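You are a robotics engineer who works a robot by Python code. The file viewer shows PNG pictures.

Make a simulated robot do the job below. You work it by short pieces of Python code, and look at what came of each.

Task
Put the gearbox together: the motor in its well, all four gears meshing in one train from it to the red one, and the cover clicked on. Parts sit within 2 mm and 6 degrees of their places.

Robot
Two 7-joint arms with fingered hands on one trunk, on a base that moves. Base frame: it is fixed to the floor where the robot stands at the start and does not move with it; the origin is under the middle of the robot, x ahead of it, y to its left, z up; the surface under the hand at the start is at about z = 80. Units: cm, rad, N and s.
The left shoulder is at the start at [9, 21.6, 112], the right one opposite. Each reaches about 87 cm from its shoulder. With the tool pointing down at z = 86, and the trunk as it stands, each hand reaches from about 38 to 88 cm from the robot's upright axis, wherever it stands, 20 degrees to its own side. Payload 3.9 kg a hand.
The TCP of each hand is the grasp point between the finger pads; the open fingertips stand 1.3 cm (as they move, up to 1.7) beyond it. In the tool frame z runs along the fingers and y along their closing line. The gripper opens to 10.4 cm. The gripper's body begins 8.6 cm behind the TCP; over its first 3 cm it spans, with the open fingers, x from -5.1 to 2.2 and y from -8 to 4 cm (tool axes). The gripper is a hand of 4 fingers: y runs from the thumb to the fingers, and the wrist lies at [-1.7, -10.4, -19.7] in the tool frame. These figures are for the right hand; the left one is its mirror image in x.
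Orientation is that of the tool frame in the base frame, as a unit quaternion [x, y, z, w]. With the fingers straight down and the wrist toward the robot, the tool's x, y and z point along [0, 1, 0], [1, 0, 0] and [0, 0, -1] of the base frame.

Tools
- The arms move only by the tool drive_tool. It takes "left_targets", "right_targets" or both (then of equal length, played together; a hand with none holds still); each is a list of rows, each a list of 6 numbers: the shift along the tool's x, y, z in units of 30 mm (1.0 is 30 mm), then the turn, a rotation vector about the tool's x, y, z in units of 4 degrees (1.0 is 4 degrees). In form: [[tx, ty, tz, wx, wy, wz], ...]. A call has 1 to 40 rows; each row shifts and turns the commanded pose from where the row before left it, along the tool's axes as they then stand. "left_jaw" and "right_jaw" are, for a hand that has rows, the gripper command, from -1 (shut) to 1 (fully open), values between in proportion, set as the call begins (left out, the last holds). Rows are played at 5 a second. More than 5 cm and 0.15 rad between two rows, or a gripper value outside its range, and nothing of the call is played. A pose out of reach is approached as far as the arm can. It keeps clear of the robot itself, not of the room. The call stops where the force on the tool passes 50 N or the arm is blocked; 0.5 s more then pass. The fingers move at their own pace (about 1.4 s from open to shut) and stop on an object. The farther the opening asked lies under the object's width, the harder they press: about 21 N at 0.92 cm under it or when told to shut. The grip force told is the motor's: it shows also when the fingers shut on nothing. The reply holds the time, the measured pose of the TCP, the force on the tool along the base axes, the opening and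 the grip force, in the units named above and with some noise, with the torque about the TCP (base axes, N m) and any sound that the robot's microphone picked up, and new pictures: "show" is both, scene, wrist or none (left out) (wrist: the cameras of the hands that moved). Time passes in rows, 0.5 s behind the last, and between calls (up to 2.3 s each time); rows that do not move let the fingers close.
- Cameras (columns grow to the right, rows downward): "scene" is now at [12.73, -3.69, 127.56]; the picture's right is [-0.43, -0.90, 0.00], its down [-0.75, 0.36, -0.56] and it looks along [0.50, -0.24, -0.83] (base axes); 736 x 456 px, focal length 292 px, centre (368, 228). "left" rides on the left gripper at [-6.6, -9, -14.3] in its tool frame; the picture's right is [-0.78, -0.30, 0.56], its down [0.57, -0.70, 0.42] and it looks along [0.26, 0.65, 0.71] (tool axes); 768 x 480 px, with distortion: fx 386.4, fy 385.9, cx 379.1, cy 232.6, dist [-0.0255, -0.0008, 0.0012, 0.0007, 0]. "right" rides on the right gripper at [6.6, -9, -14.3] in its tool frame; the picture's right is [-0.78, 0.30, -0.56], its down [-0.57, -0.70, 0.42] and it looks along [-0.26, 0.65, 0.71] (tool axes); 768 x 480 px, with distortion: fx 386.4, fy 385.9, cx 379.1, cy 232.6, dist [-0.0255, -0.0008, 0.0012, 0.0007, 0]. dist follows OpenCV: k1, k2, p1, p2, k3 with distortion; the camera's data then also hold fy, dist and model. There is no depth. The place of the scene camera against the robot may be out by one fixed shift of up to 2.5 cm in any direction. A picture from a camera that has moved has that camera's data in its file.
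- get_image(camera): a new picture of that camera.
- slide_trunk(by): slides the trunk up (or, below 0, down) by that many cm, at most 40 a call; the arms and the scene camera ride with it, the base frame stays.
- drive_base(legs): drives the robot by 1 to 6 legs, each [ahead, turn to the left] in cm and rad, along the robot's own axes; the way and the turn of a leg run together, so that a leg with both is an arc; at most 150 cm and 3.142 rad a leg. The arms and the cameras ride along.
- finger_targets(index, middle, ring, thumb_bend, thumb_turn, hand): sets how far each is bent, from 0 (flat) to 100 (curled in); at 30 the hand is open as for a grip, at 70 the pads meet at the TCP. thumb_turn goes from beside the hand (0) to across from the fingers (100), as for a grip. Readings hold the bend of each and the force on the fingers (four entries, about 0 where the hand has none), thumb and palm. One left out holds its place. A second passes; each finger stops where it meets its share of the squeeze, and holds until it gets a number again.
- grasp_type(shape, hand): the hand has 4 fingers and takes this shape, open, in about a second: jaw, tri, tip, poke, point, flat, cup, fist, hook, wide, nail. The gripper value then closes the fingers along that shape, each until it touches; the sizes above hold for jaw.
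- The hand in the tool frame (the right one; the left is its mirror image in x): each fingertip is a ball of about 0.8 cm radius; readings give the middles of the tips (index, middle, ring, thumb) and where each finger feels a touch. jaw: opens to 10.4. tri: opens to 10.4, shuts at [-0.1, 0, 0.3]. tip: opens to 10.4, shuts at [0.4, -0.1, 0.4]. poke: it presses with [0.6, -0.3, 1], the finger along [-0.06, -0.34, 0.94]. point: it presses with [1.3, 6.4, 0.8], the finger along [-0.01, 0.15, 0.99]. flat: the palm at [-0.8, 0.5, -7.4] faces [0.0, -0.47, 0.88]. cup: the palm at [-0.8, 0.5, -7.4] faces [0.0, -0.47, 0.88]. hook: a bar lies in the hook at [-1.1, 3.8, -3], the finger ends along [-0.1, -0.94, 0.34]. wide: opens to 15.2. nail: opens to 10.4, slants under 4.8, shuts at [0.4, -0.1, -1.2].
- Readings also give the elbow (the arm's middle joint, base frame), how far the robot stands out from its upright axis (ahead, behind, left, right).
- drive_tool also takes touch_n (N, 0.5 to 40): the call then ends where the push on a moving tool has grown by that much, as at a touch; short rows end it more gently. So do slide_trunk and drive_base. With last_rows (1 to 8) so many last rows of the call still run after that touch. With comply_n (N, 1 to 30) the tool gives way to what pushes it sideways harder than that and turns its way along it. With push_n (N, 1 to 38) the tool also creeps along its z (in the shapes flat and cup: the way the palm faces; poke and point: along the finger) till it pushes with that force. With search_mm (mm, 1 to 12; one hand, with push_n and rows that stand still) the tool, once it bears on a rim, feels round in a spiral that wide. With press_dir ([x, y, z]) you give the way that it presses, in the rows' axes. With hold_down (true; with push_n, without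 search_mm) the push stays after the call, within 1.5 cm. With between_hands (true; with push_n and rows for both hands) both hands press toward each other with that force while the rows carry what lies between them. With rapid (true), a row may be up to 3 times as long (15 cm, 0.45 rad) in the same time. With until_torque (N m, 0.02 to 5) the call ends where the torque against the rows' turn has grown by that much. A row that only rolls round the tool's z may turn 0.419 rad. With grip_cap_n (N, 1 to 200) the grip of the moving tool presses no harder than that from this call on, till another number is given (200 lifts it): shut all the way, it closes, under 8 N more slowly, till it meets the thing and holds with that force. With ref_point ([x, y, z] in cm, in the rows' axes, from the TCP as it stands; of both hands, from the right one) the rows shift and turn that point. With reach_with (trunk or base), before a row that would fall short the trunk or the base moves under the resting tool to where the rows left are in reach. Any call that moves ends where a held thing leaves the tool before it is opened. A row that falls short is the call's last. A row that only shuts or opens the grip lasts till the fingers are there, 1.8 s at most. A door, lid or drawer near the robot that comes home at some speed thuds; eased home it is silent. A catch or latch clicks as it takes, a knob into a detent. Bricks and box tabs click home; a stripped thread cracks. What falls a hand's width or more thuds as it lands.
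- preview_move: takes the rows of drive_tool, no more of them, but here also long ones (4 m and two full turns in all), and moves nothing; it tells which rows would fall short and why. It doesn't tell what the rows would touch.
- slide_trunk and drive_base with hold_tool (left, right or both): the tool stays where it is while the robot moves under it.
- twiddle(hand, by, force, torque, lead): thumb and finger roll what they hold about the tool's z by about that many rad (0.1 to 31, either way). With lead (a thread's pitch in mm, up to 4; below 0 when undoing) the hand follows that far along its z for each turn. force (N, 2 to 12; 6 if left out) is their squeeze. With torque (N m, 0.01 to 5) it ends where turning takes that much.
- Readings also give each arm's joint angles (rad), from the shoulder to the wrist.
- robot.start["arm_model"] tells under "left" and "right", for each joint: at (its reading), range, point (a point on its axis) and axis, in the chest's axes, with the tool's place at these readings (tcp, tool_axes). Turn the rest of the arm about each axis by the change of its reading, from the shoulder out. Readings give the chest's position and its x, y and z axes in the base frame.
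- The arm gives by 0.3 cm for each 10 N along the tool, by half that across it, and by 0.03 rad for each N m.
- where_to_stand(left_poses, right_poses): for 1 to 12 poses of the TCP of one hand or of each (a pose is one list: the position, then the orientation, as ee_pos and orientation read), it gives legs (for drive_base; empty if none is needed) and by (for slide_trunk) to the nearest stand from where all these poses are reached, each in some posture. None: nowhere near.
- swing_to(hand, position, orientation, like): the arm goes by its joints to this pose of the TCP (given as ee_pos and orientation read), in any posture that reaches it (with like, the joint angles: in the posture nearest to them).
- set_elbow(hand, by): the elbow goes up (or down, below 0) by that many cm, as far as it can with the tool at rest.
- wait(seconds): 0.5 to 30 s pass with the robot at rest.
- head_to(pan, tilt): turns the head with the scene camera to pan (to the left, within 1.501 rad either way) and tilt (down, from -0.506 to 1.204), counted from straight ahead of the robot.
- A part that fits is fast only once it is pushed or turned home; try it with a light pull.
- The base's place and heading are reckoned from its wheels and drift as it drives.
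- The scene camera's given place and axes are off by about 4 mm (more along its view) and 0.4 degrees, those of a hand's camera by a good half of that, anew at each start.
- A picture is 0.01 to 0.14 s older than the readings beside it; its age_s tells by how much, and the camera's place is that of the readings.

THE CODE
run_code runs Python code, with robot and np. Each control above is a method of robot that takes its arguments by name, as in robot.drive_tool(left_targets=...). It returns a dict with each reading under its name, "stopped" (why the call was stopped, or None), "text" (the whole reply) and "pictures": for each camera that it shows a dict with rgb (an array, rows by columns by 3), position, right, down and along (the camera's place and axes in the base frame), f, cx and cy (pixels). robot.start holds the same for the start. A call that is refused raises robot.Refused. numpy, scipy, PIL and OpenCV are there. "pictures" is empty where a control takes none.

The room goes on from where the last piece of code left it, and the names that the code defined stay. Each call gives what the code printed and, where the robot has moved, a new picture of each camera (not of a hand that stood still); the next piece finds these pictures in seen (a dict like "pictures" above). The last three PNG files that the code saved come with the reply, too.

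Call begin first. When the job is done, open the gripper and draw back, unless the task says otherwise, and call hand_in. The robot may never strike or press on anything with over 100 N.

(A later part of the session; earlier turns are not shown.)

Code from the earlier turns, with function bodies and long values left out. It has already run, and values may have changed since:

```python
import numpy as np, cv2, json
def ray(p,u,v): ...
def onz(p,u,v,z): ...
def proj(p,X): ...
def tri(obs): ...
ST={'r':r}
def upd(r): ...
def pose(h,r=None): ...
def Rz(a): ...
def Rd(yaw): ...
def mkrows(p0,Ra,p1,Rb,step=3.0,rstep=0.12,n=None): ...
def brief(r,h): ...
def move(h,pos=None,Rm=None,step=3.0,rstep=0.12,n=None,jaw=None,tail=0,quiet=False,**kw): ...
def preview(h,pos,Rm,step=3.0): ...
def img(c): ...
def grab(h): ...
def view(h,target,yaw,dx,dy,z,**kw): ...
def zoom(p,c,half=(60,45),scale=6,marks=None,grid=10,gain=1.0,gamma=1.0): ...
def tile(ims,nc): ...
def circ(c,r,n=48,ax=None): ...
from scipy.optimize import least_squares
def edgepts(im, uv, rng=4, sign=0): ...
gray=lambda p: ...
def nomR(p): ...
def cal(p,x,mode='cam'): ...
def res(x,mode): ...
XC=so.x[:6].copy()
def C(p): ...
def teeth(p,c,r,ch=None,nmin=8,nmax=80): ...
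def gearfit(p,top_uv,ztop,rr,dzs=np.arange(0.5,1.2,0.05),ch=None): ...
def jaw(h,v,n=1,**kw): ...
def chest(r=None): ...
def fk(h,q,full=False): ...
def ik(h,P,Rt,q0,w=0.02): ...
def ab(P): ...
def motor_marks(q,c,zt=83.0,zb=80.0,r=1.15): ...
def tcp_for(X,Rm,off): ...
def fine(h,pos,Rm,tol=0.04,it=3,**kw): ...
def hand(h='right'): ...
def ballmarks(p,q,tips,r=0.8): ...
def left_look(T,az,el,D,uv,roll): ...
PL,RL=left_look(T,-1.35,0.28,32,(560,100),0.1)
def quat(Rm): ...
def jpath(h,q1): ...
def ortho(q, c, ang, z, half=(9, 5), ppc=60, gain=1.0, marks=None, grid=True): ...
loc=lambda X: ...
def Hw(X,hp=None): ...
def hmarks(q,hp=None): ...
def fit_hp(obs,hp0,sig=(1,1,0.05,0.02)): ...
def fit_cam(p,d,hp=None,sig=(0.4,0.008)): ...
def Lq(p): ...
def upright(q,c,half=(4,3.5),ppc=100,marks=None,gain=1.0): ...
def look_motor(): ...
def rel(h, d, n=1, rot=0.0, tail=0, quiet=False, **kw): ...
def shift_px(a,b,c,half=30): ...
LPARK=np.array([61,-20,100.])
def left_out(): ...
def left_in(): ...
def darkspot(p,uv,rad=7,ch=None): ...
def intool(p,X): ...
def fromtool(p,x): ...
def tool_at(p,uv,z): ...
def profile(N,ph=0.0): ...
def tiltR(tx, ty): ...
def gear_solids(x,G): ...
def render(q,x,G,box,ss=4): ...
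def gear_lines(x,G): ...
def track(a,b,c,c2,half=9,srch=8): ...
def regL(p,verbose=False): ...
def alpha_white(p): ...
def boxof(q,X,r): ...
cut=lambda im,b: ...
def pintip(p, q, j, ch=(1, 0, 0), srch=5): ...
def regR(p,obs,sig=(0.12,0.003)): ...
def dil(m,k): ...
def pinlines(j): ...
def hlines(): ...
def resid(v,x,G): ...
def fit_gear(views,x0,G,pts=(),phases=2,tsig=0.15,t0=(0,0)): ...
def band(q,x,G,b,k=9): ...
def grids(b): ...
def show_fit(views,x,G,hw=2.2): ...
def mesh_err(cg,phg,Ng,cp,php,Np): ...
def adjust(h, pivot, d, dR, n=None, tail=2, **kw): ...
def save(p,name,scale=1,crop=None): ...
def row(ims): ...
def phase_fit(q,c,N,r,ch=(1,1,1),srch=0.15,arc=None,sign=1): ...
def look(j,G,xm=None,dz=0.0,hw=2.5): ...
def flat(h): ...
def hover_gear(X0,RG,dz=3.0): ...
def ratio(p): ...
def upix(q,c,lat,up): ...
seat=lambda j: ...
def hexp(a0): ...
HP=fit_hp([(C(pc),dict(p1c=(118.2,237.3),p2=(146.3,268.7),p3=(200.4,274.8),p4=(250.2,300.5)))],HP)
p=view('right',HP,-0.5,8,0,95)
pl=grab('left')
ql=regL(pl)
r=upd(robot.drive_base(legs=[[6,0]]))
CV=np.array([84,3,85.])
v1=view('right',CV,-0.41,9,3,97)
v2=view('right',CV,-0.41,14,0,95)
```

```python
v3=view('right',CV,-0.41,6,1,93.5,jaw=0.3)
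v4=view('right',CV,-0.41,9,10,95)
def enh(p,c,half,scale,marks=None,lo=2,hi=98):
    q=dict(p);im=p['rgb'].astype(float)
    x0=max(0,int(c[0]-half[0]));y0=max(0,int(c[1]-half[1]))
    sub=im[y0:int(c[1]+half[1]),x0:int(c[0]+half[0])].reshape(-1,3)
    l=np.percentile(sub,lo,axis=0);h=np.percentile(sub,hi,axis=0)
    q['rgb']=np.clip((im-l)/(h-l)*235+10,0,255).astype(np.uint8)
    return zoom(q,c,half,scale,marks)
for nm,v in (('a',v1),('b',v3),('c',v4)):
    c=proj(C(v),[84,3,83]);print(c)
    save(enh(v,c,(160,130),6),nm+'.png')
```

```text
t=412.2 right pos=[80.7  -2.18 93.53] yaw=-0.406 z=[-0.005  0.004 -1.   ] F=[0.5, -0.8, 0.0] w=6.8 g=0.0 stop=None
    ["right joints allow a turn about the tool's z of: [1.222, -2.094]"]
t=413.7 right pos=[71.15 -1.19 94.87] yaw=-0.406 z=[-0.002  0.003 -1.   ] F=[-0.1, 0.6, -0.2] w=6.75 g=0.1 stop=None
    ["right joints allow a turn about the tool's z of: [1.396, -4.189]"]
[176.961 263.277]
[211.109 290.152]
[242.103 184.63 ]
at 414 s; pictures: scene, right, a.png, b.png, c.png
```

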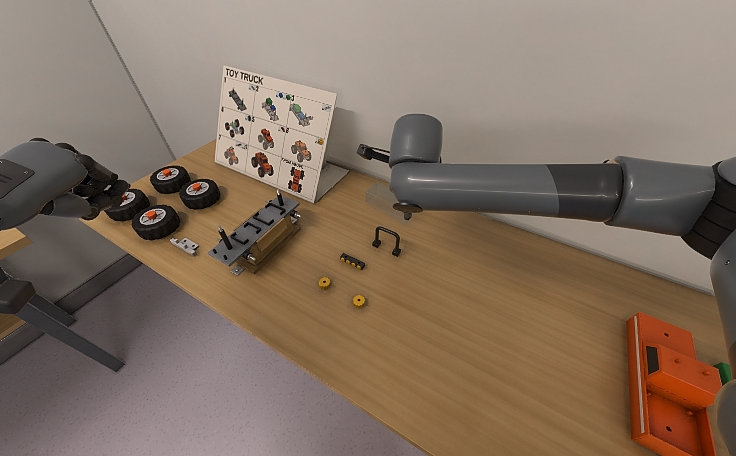

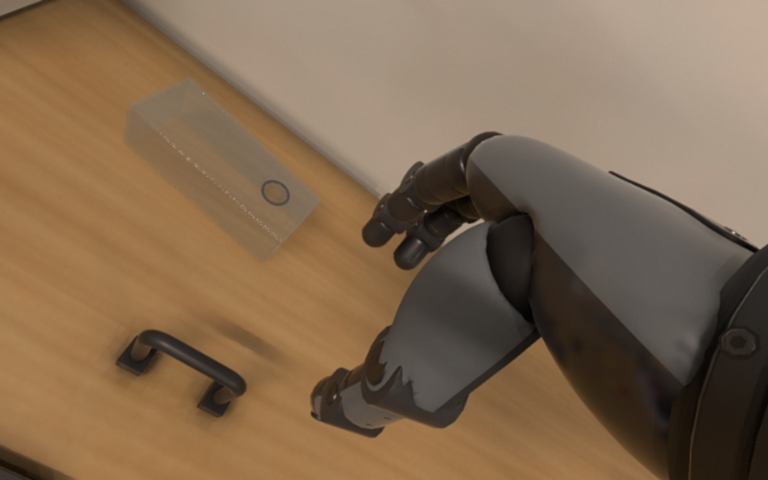

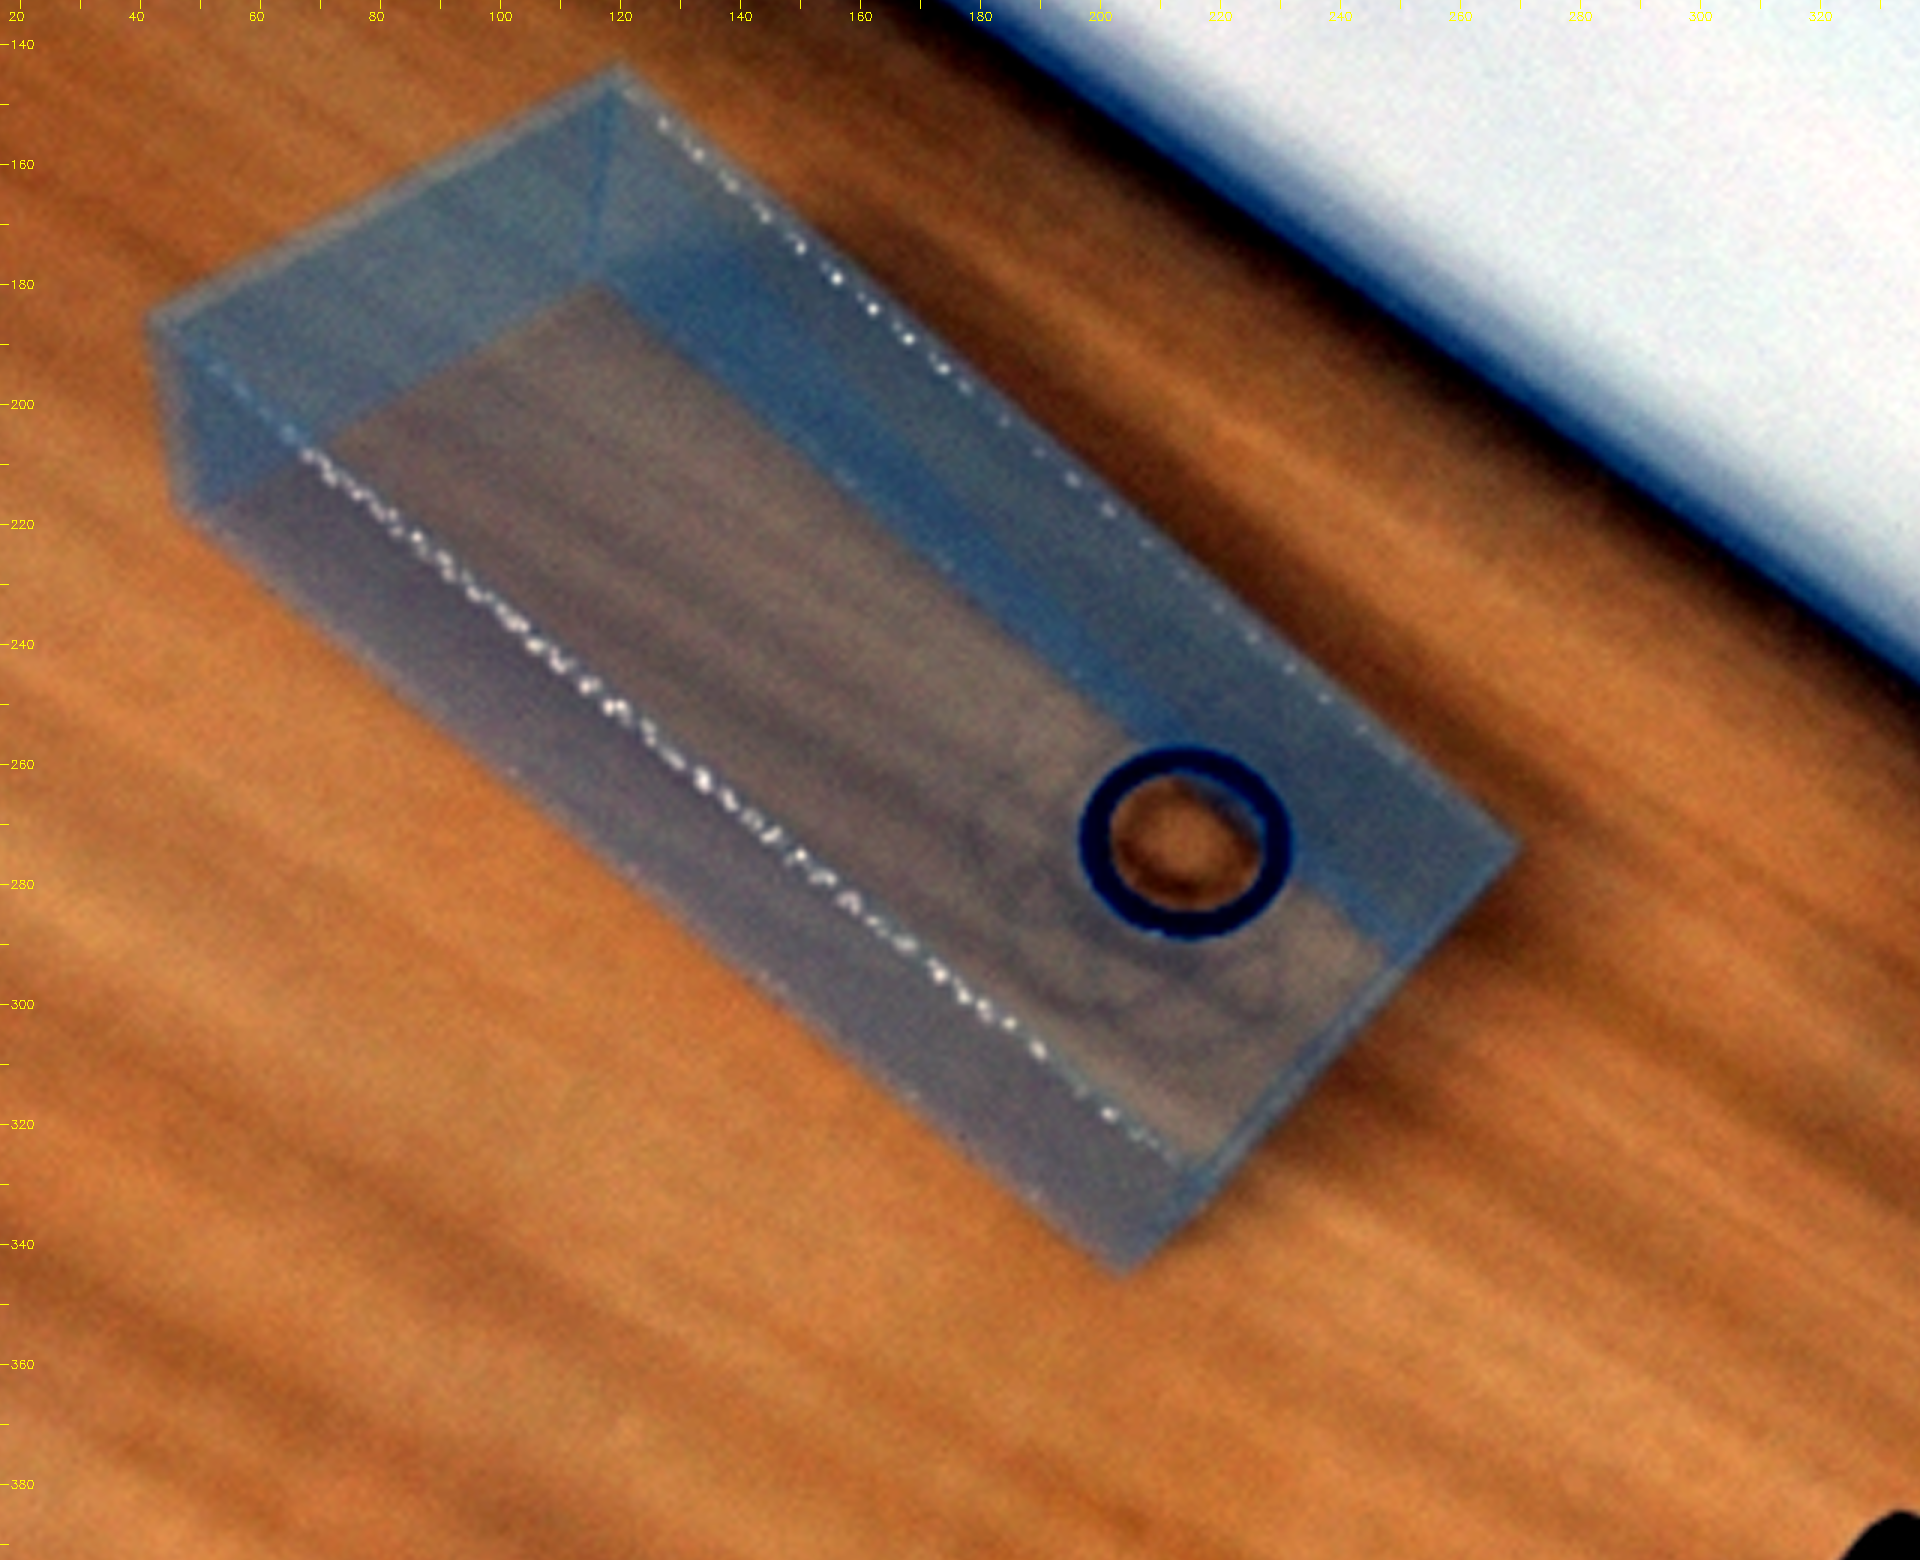

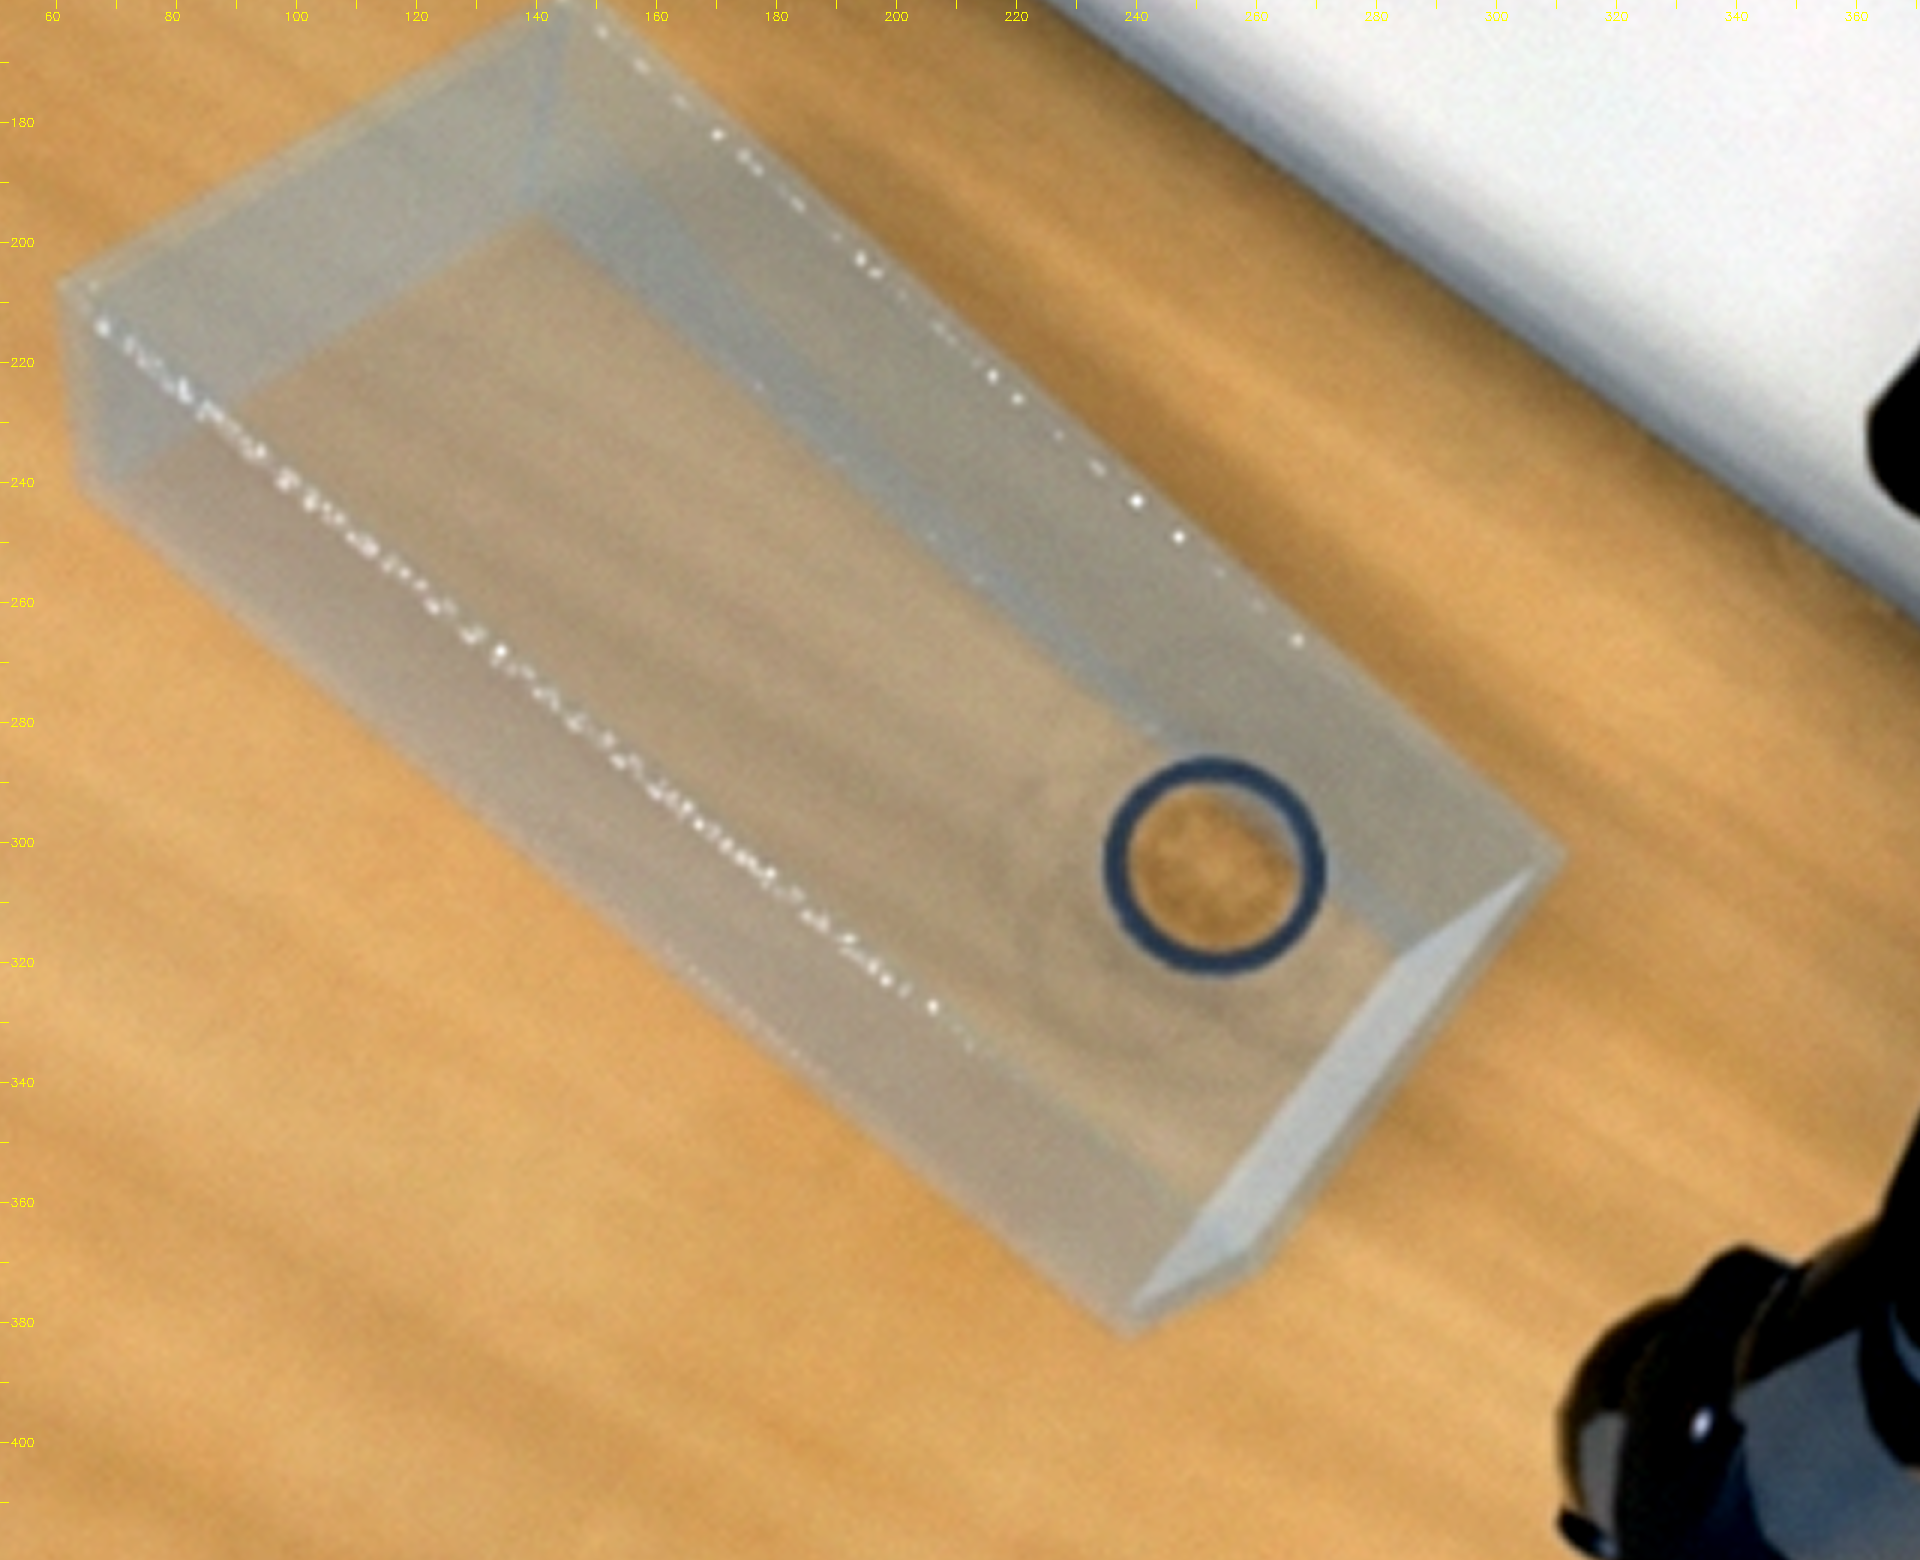

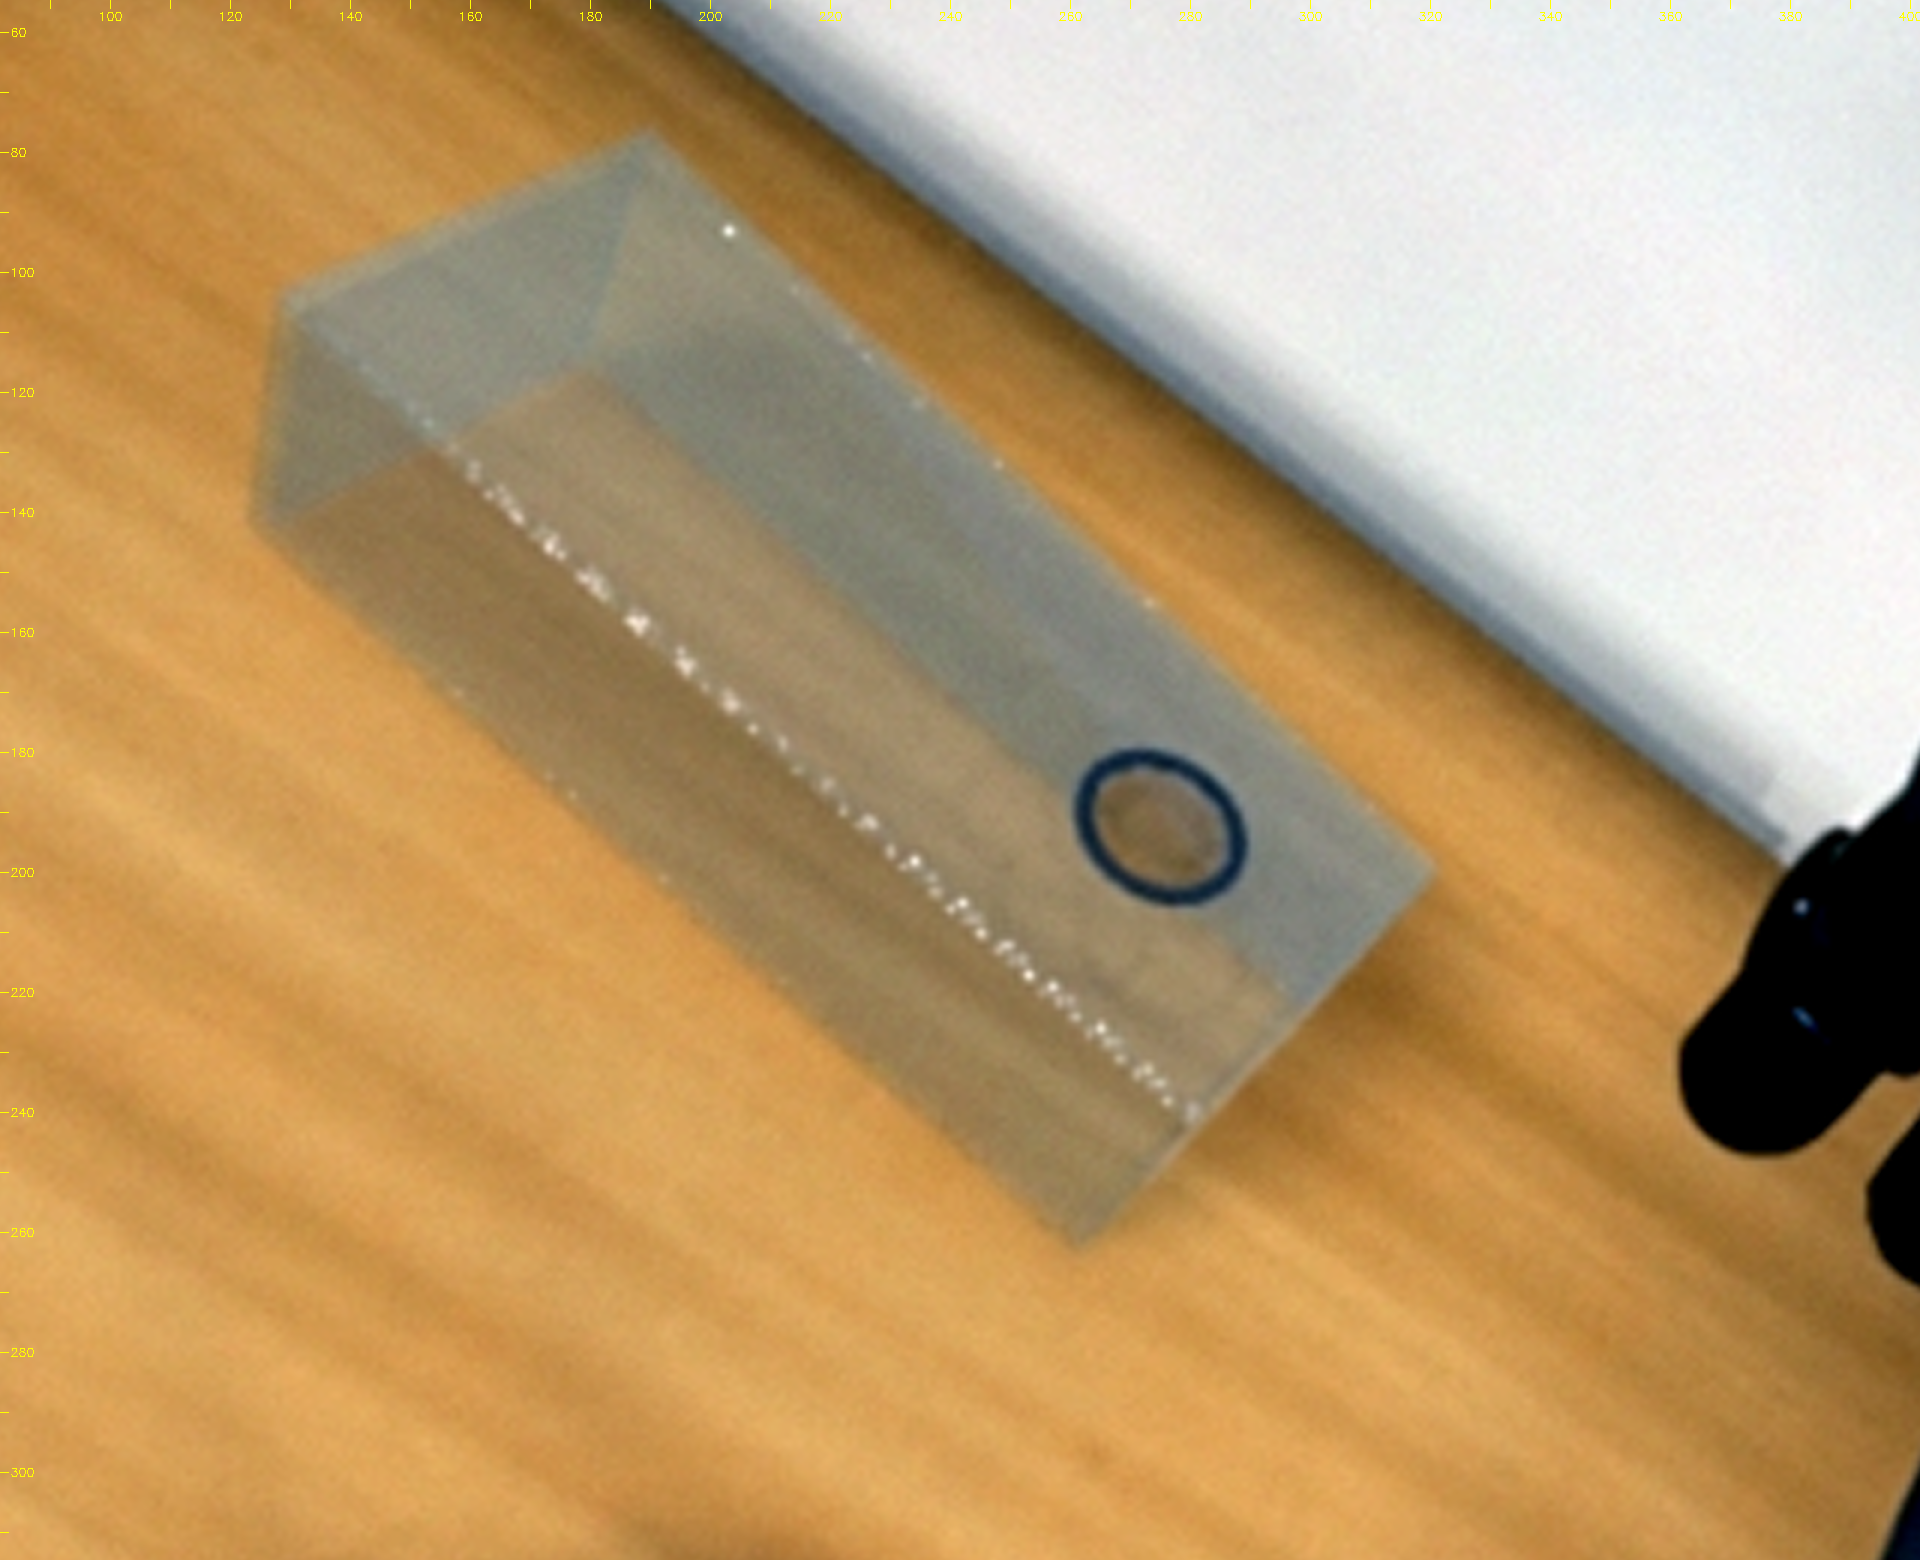

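```python
def zp(x0,y0,X,Y,s=6): return np.array([x0+(X+0.5)/s-0.5,y0+(Y+0.5)/s-0.5])
OB=[(v1,{(-1,1,1):zp(17,133,620,60),(-1,-1,1):zp(17,133,143,318),(-1,-1,0):zp(17,133,175,515),(1,-1,0):zp(17,133,1122,1280),(1,1,1):zp(17,133,1524,846),'ring':zp(17,133,1186,843)}),
    (v3,{(-1,-1,1):zp(51,160,55,287),(-1,-1,0):zp(51,160,78,492),(1,-1,0):zp(51,160,1128,1340),(1,-1,1):zp(51,160,1262,1270),(1,1,1):zp(51,160,1570,852),'ring':zp(51,160,1215,866)}),
    (v4,{(-1,1,1):zp(82,55,650,127),(-1,-1,1):zp(82,55,280,295),(-1,-1,0):zp(82,55,246,522),(1,-1,0):zp(82,55,1078,1253),(1,1,1):zp(82,55,1438,872),'ring':zp(82,55,1161,827)})]
def cl(k,D): return np.array([D[3],D[4],D[2]]) if k=='ring' else np.array([k[0]*D[0]/2,k[1]*D[1]/2,k[2]*D[2]])
def f(x):
    out=[]
    for i,(v,d) in enumerate(OB):
        q=cal(v,XC+np.r_[x[9+3*i:12+3*i],0,0,0],'tool')
        for k,uv in d.items(): out.append(proj(q,x[:3]+Rz(x[3])@cl(k,x[4:9]))-uv)
    return np.concatenate(out+[x[9:]/0.07*0.4,[(x[2]-80.05)/0.1*0.4]])
so=least_squares(f,np.r_[84,3,80.05,-2.1,14,5.6,5,4.1,0,np.zeros(9)])
print(so.x,np.sqrt(np.mean(so.fun**2)));print(so.fun.round(1))
CVP=so.x[:4].copy();CD=so.x[4:9].copy()
print(ab(CVP[:3]))
# roll bar position
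for uv in ((152,335),(238,385),(135,358),(214,402)): print(ab(onz(C(v4),*uv,80.05 if uv in((135,358),(214,402)) else 86.5)))
# wall foot
for uv in ((200,63),(300,140),(370,195)): print('wall',ab(onz(C(v4),*uv,80.05)))
```

```text
[85.256  4.185 80.026 -2.129 14.092  5.697  4.493  4.093  0.021 -0.032  0.042 -0.076 -0.001 -0.072 -0.054  0.041  0.025  0.121] 0.34669303124350953
[-0.1  0.6  0.3 -0.4 -0.8 -0.   0.1  0.1  0.  -0.1  0.3  0.   0.5 -0.2 -0.4 -0.3 -0.2 -0.3 -0.   0.7  0.2  0.1 -0.  -0.2 -0.2  0.6  0.  -0.2  0.2  0.5  0.
 -0.2  0.4 -0.9 -0.3  0.2 -0.2  0.2 -0.4 -0.  -0.4 -0.3  0.2  0.1  0.7 -0.1]
[76.522 37.822 80.026]
[62.206 34.419 86.5  ]
[62.13 29.26 86.5 ]
[62.133 34.619 80.05 ]
[62.063 28.88  80.05 ]
wall [86.96  46.941 80.05 ]
wall [87.012 35.11  80.05 ]
wall [86.934 25.689 80.05 ]
at 414 s; pictures: none, as the robot has not moved
```

```python
def cover_lines(P,Rm,D=None,ring=True):
    D=CD if D is None else D
    W=lambda k:P+Rm@cl(k,D)
    ks=[(-1,-1),(1,-1),(1,1),(-1,1),(-1,-1)]
    def dens(A):
        A=np.array(A);return np.concatenate([np.linspace(A[i],A[i+1],8) for i in range(len(A)-1)])
    L=[dens([W((a,b,h)) for a,b in ks]) for h in (0,1)]+[dens([W((a,b,0)),W((a,b,1))]) for a,b in ks[:4]]
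    if ring:
        t=np.linspace(0,2*np.pi,40)
        for rr in (0.9,1.15): L.append(P+(cl('ring',D)+np.stack([rr*np.cos(t),rr*np.sin(t),0*t],1))@Rm.T)
    return L
r=upd(robot.grasp_type(shape='tri',hand='right'))
yawc=CVP[3]+np.pi/2
r=move('right',np.r_[CVP[:2],93],Rd(yawc),jaw=0.55)
r=move('right',np.r_[CVP[:2],88],Rd(yawc),step=1.5,tail=2,touch_n=4)
print(r['right_fingertips'],r['right_joint angles'])
g0=grab('right')
c=proj(C(g0),CVP[:3]+[0,0,2])
save(zoom(g0,c,(160,130),6,[proj(C(g0),l) for l in cover_lines(CVP[:3],Rz(CVP[3]))],gain=1.3),'a.png')
```

```text
t=417.0 right pos=[85.37  4.04 93.14] yaw=-0.556 z=[ 0.005  0.003 -1.   ] F=[0.4, -0.7, -0.3] w=8.24 g=0.1 stop=None
    ["right joints allow a turn about the tool's z of: [0.349, -1.745]"]
t=420.2 right pos=[85.27  4.21 88.18] yaw=-0.563 z=[-0.003 -0.006 -1.   ] F=[-0.5, 0.3, -0.8] w=8.24 g=0.1 stop=None
    ["right joints allow a turn about the tool's z of: [0.175, -1.745]"]
[[1.08, 4.83, 0.36], [-1.04, 4.9, 0.43], [-3.01, -0.74, -5.31], [0.0, -4.9, 0.28]] [1.288, 0.536, -1.398, 0.911, 0.864, -1.312, 1.665]
at 420 s; pictures: scene, right, a.png
```

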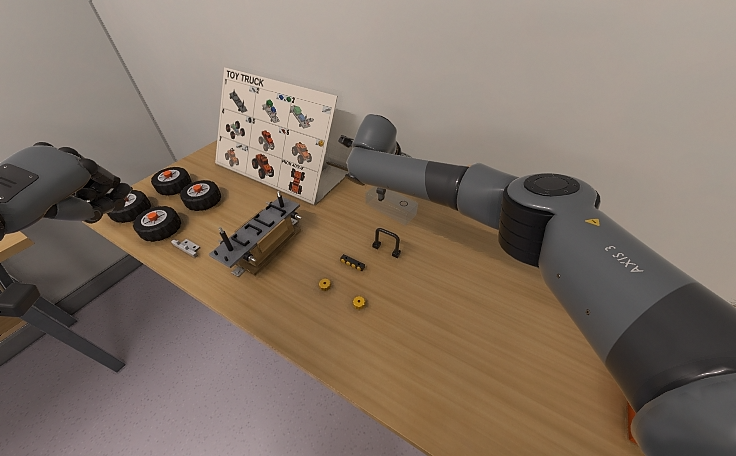

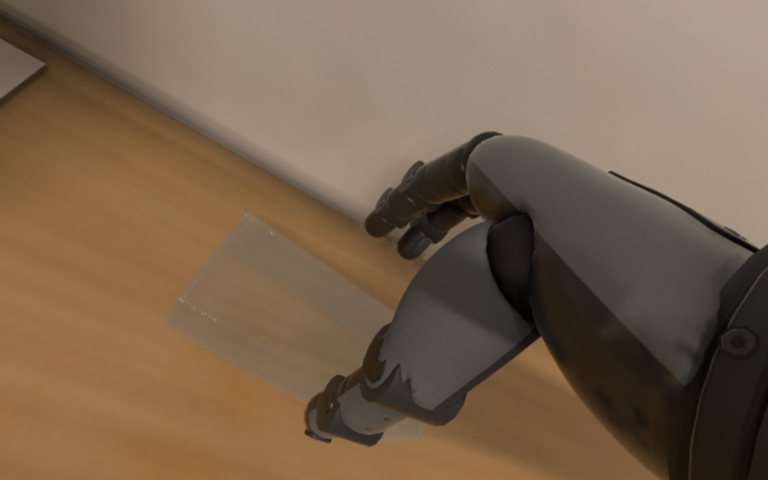

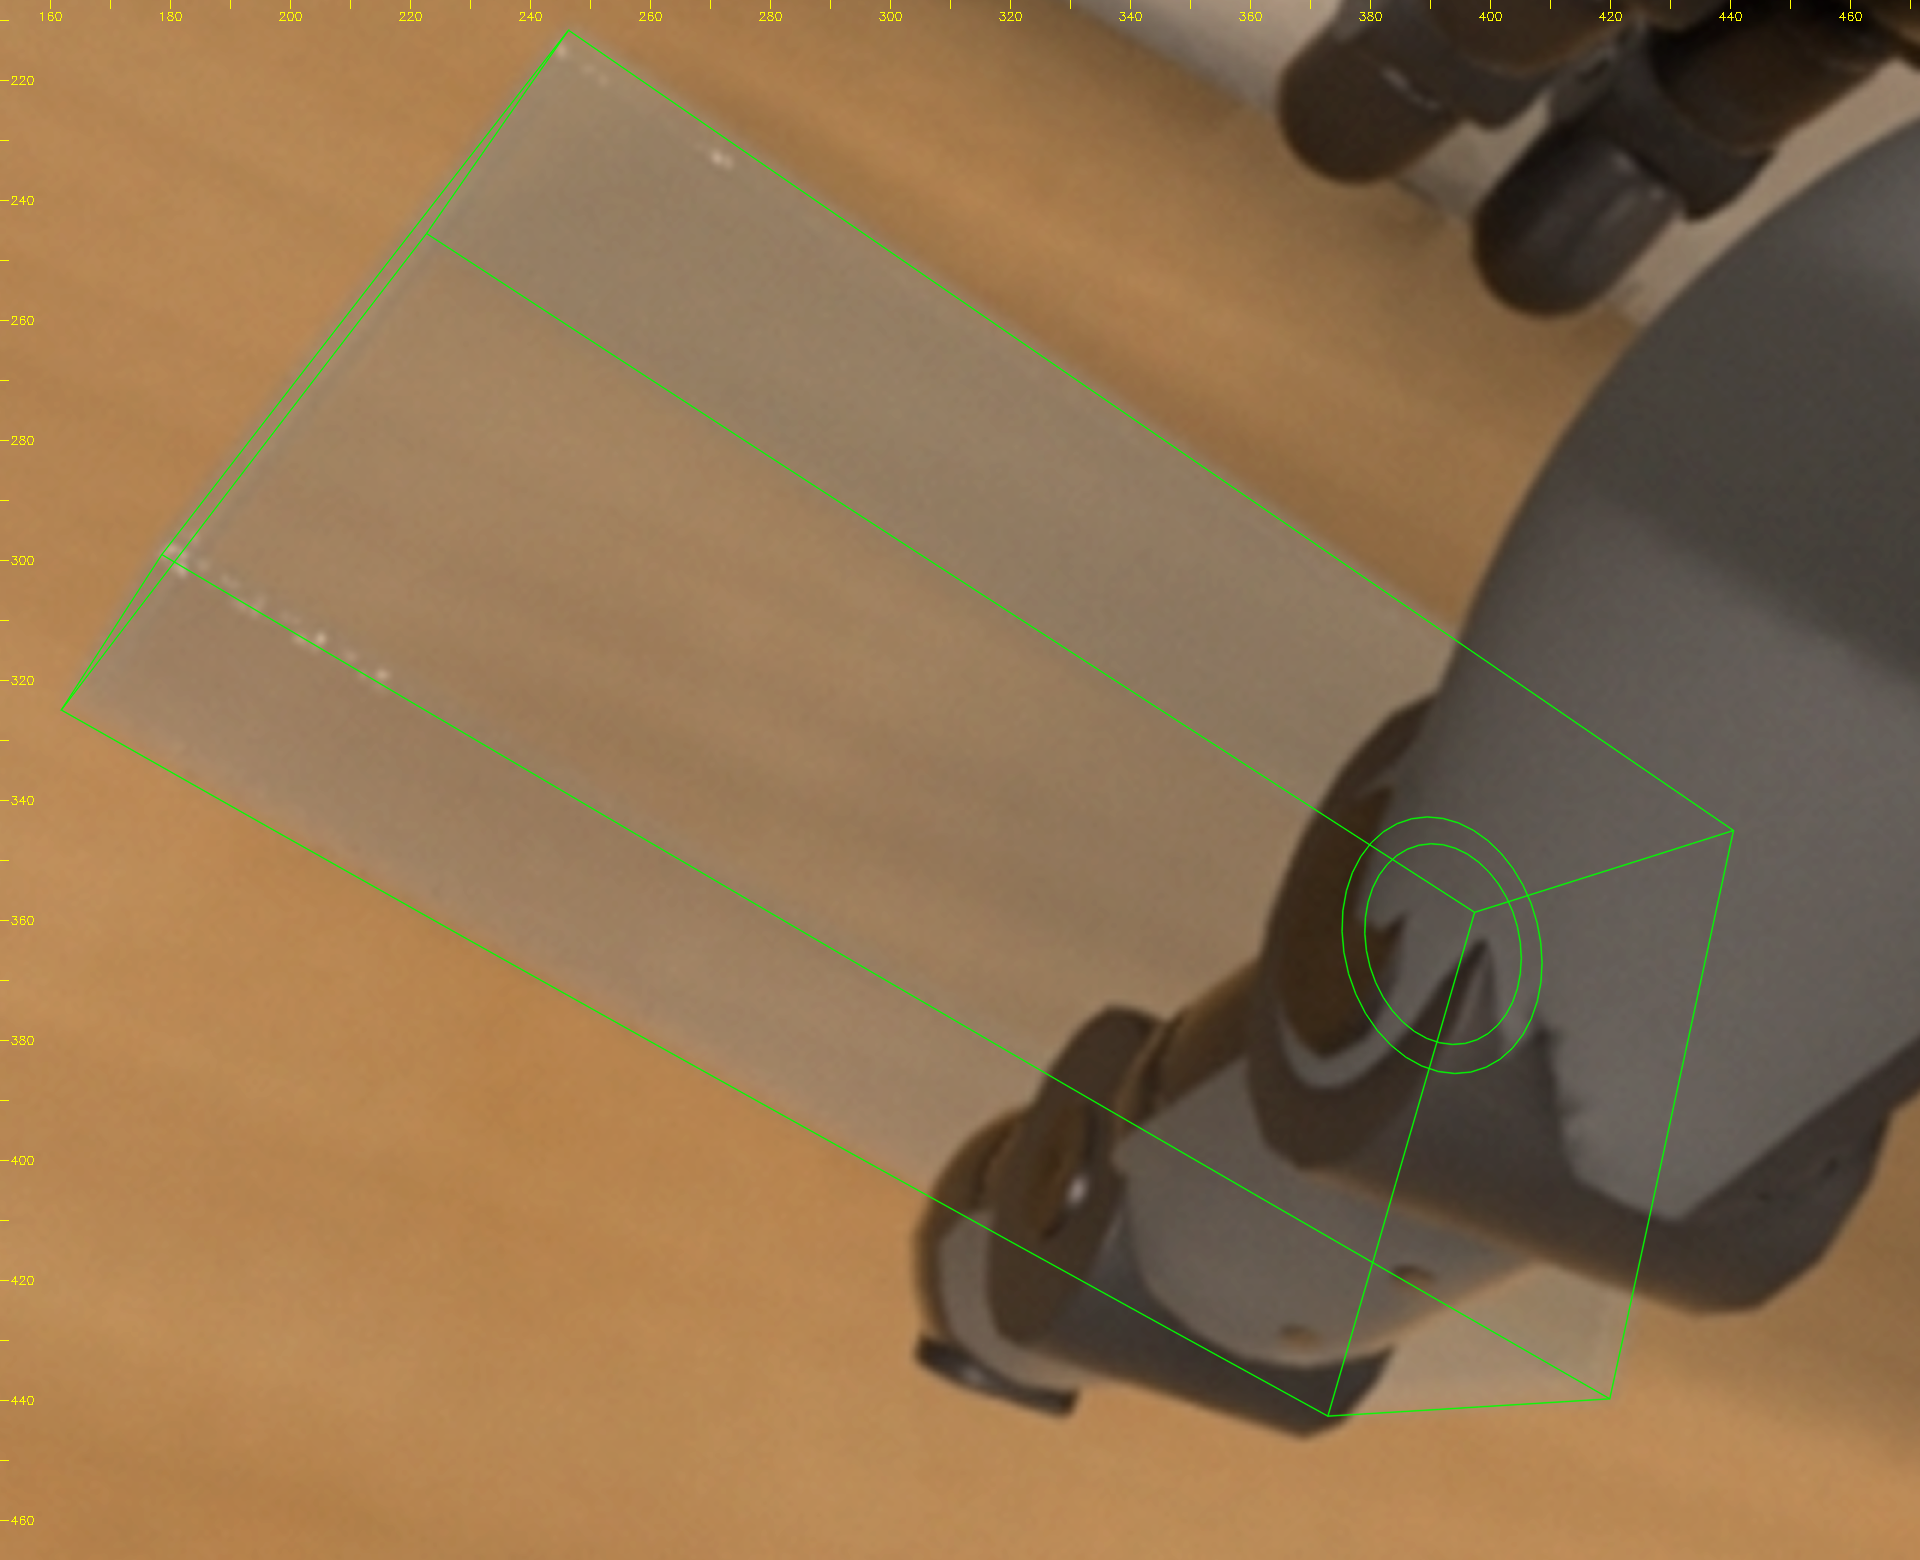

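```python
r=move('right',np.r_[CVP[:2],83.4],Rd(yawc),step=1.0,tail=2,touch_n=4)
print(r['right_joint angles'])
r=jaw('right',0.25,3);brief(r,'right')
g1=grab('right')
r=jaw('right',-1,6,grip_cap_n=14);brief(r,'right')
print(r['right_fingertips'],r['right_finger forces'],r['right_touch'],r['right_mean force'])
g2=grab('right')
c=proj(C(g2),CVP[:3]+[0,0,2])
save(zoom(g2,c,(160,130),6,[proj(C(g2),l) for l in cover_lines(CVP[:3],Rz(CVP[3]))],gain=1.3),'a.png')
```

```text
t=422.7 right pos=[85.2   4.23 83.34] yaw=-0.562 z=[ 0.003  0.006 -1.   ] F=[-0.2, -0.1, -0.3] w=8.24 g=0.1 stop=None
    ["right joints allow a turn about the tool's z of: [0.175, -1.222]"]
[1.229, 0.457, -1.421, 0.794, 0.829, -1.216, 1.682]
t=424.3 right pos=[85.2   4.22 83.35] yaw=-0.562 z=[ 0.003  0.006 -1.   ] F=[0.2, 0.2, -0.3] w=6.54 g=0.0 stop=None
    ["right joints allow a turn about the tool's z of: [0.175, -1.222]"]
t=426.5 right pos=[85.2   4.22 83.34] yaw=-0.562 z=[ 0.003  0.006 -1.   ] F=[0.0, 0.1, -0.3] w=5.01 g=13.9 stop=None
    ["right joints allow a turn about the tool's z of: [0.175, -1.222]"]
[[1.07, 3.36, 0.42], [-1.08, 3.32, 0.35], [-2.98, -0.45, -6.44], [0.03, -3.53, 0.37]] [7.0, 7.0, 0.0, 0.1, 14.2, 0.0] [[0.98, 2.68, 0.44], [-1.08, 2.66, 0.41], None, [0.03, -3.03, 0.35]] [-0.04, -0.15, 0.21]
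at 427 s; pictures: scene, right, a.png
```

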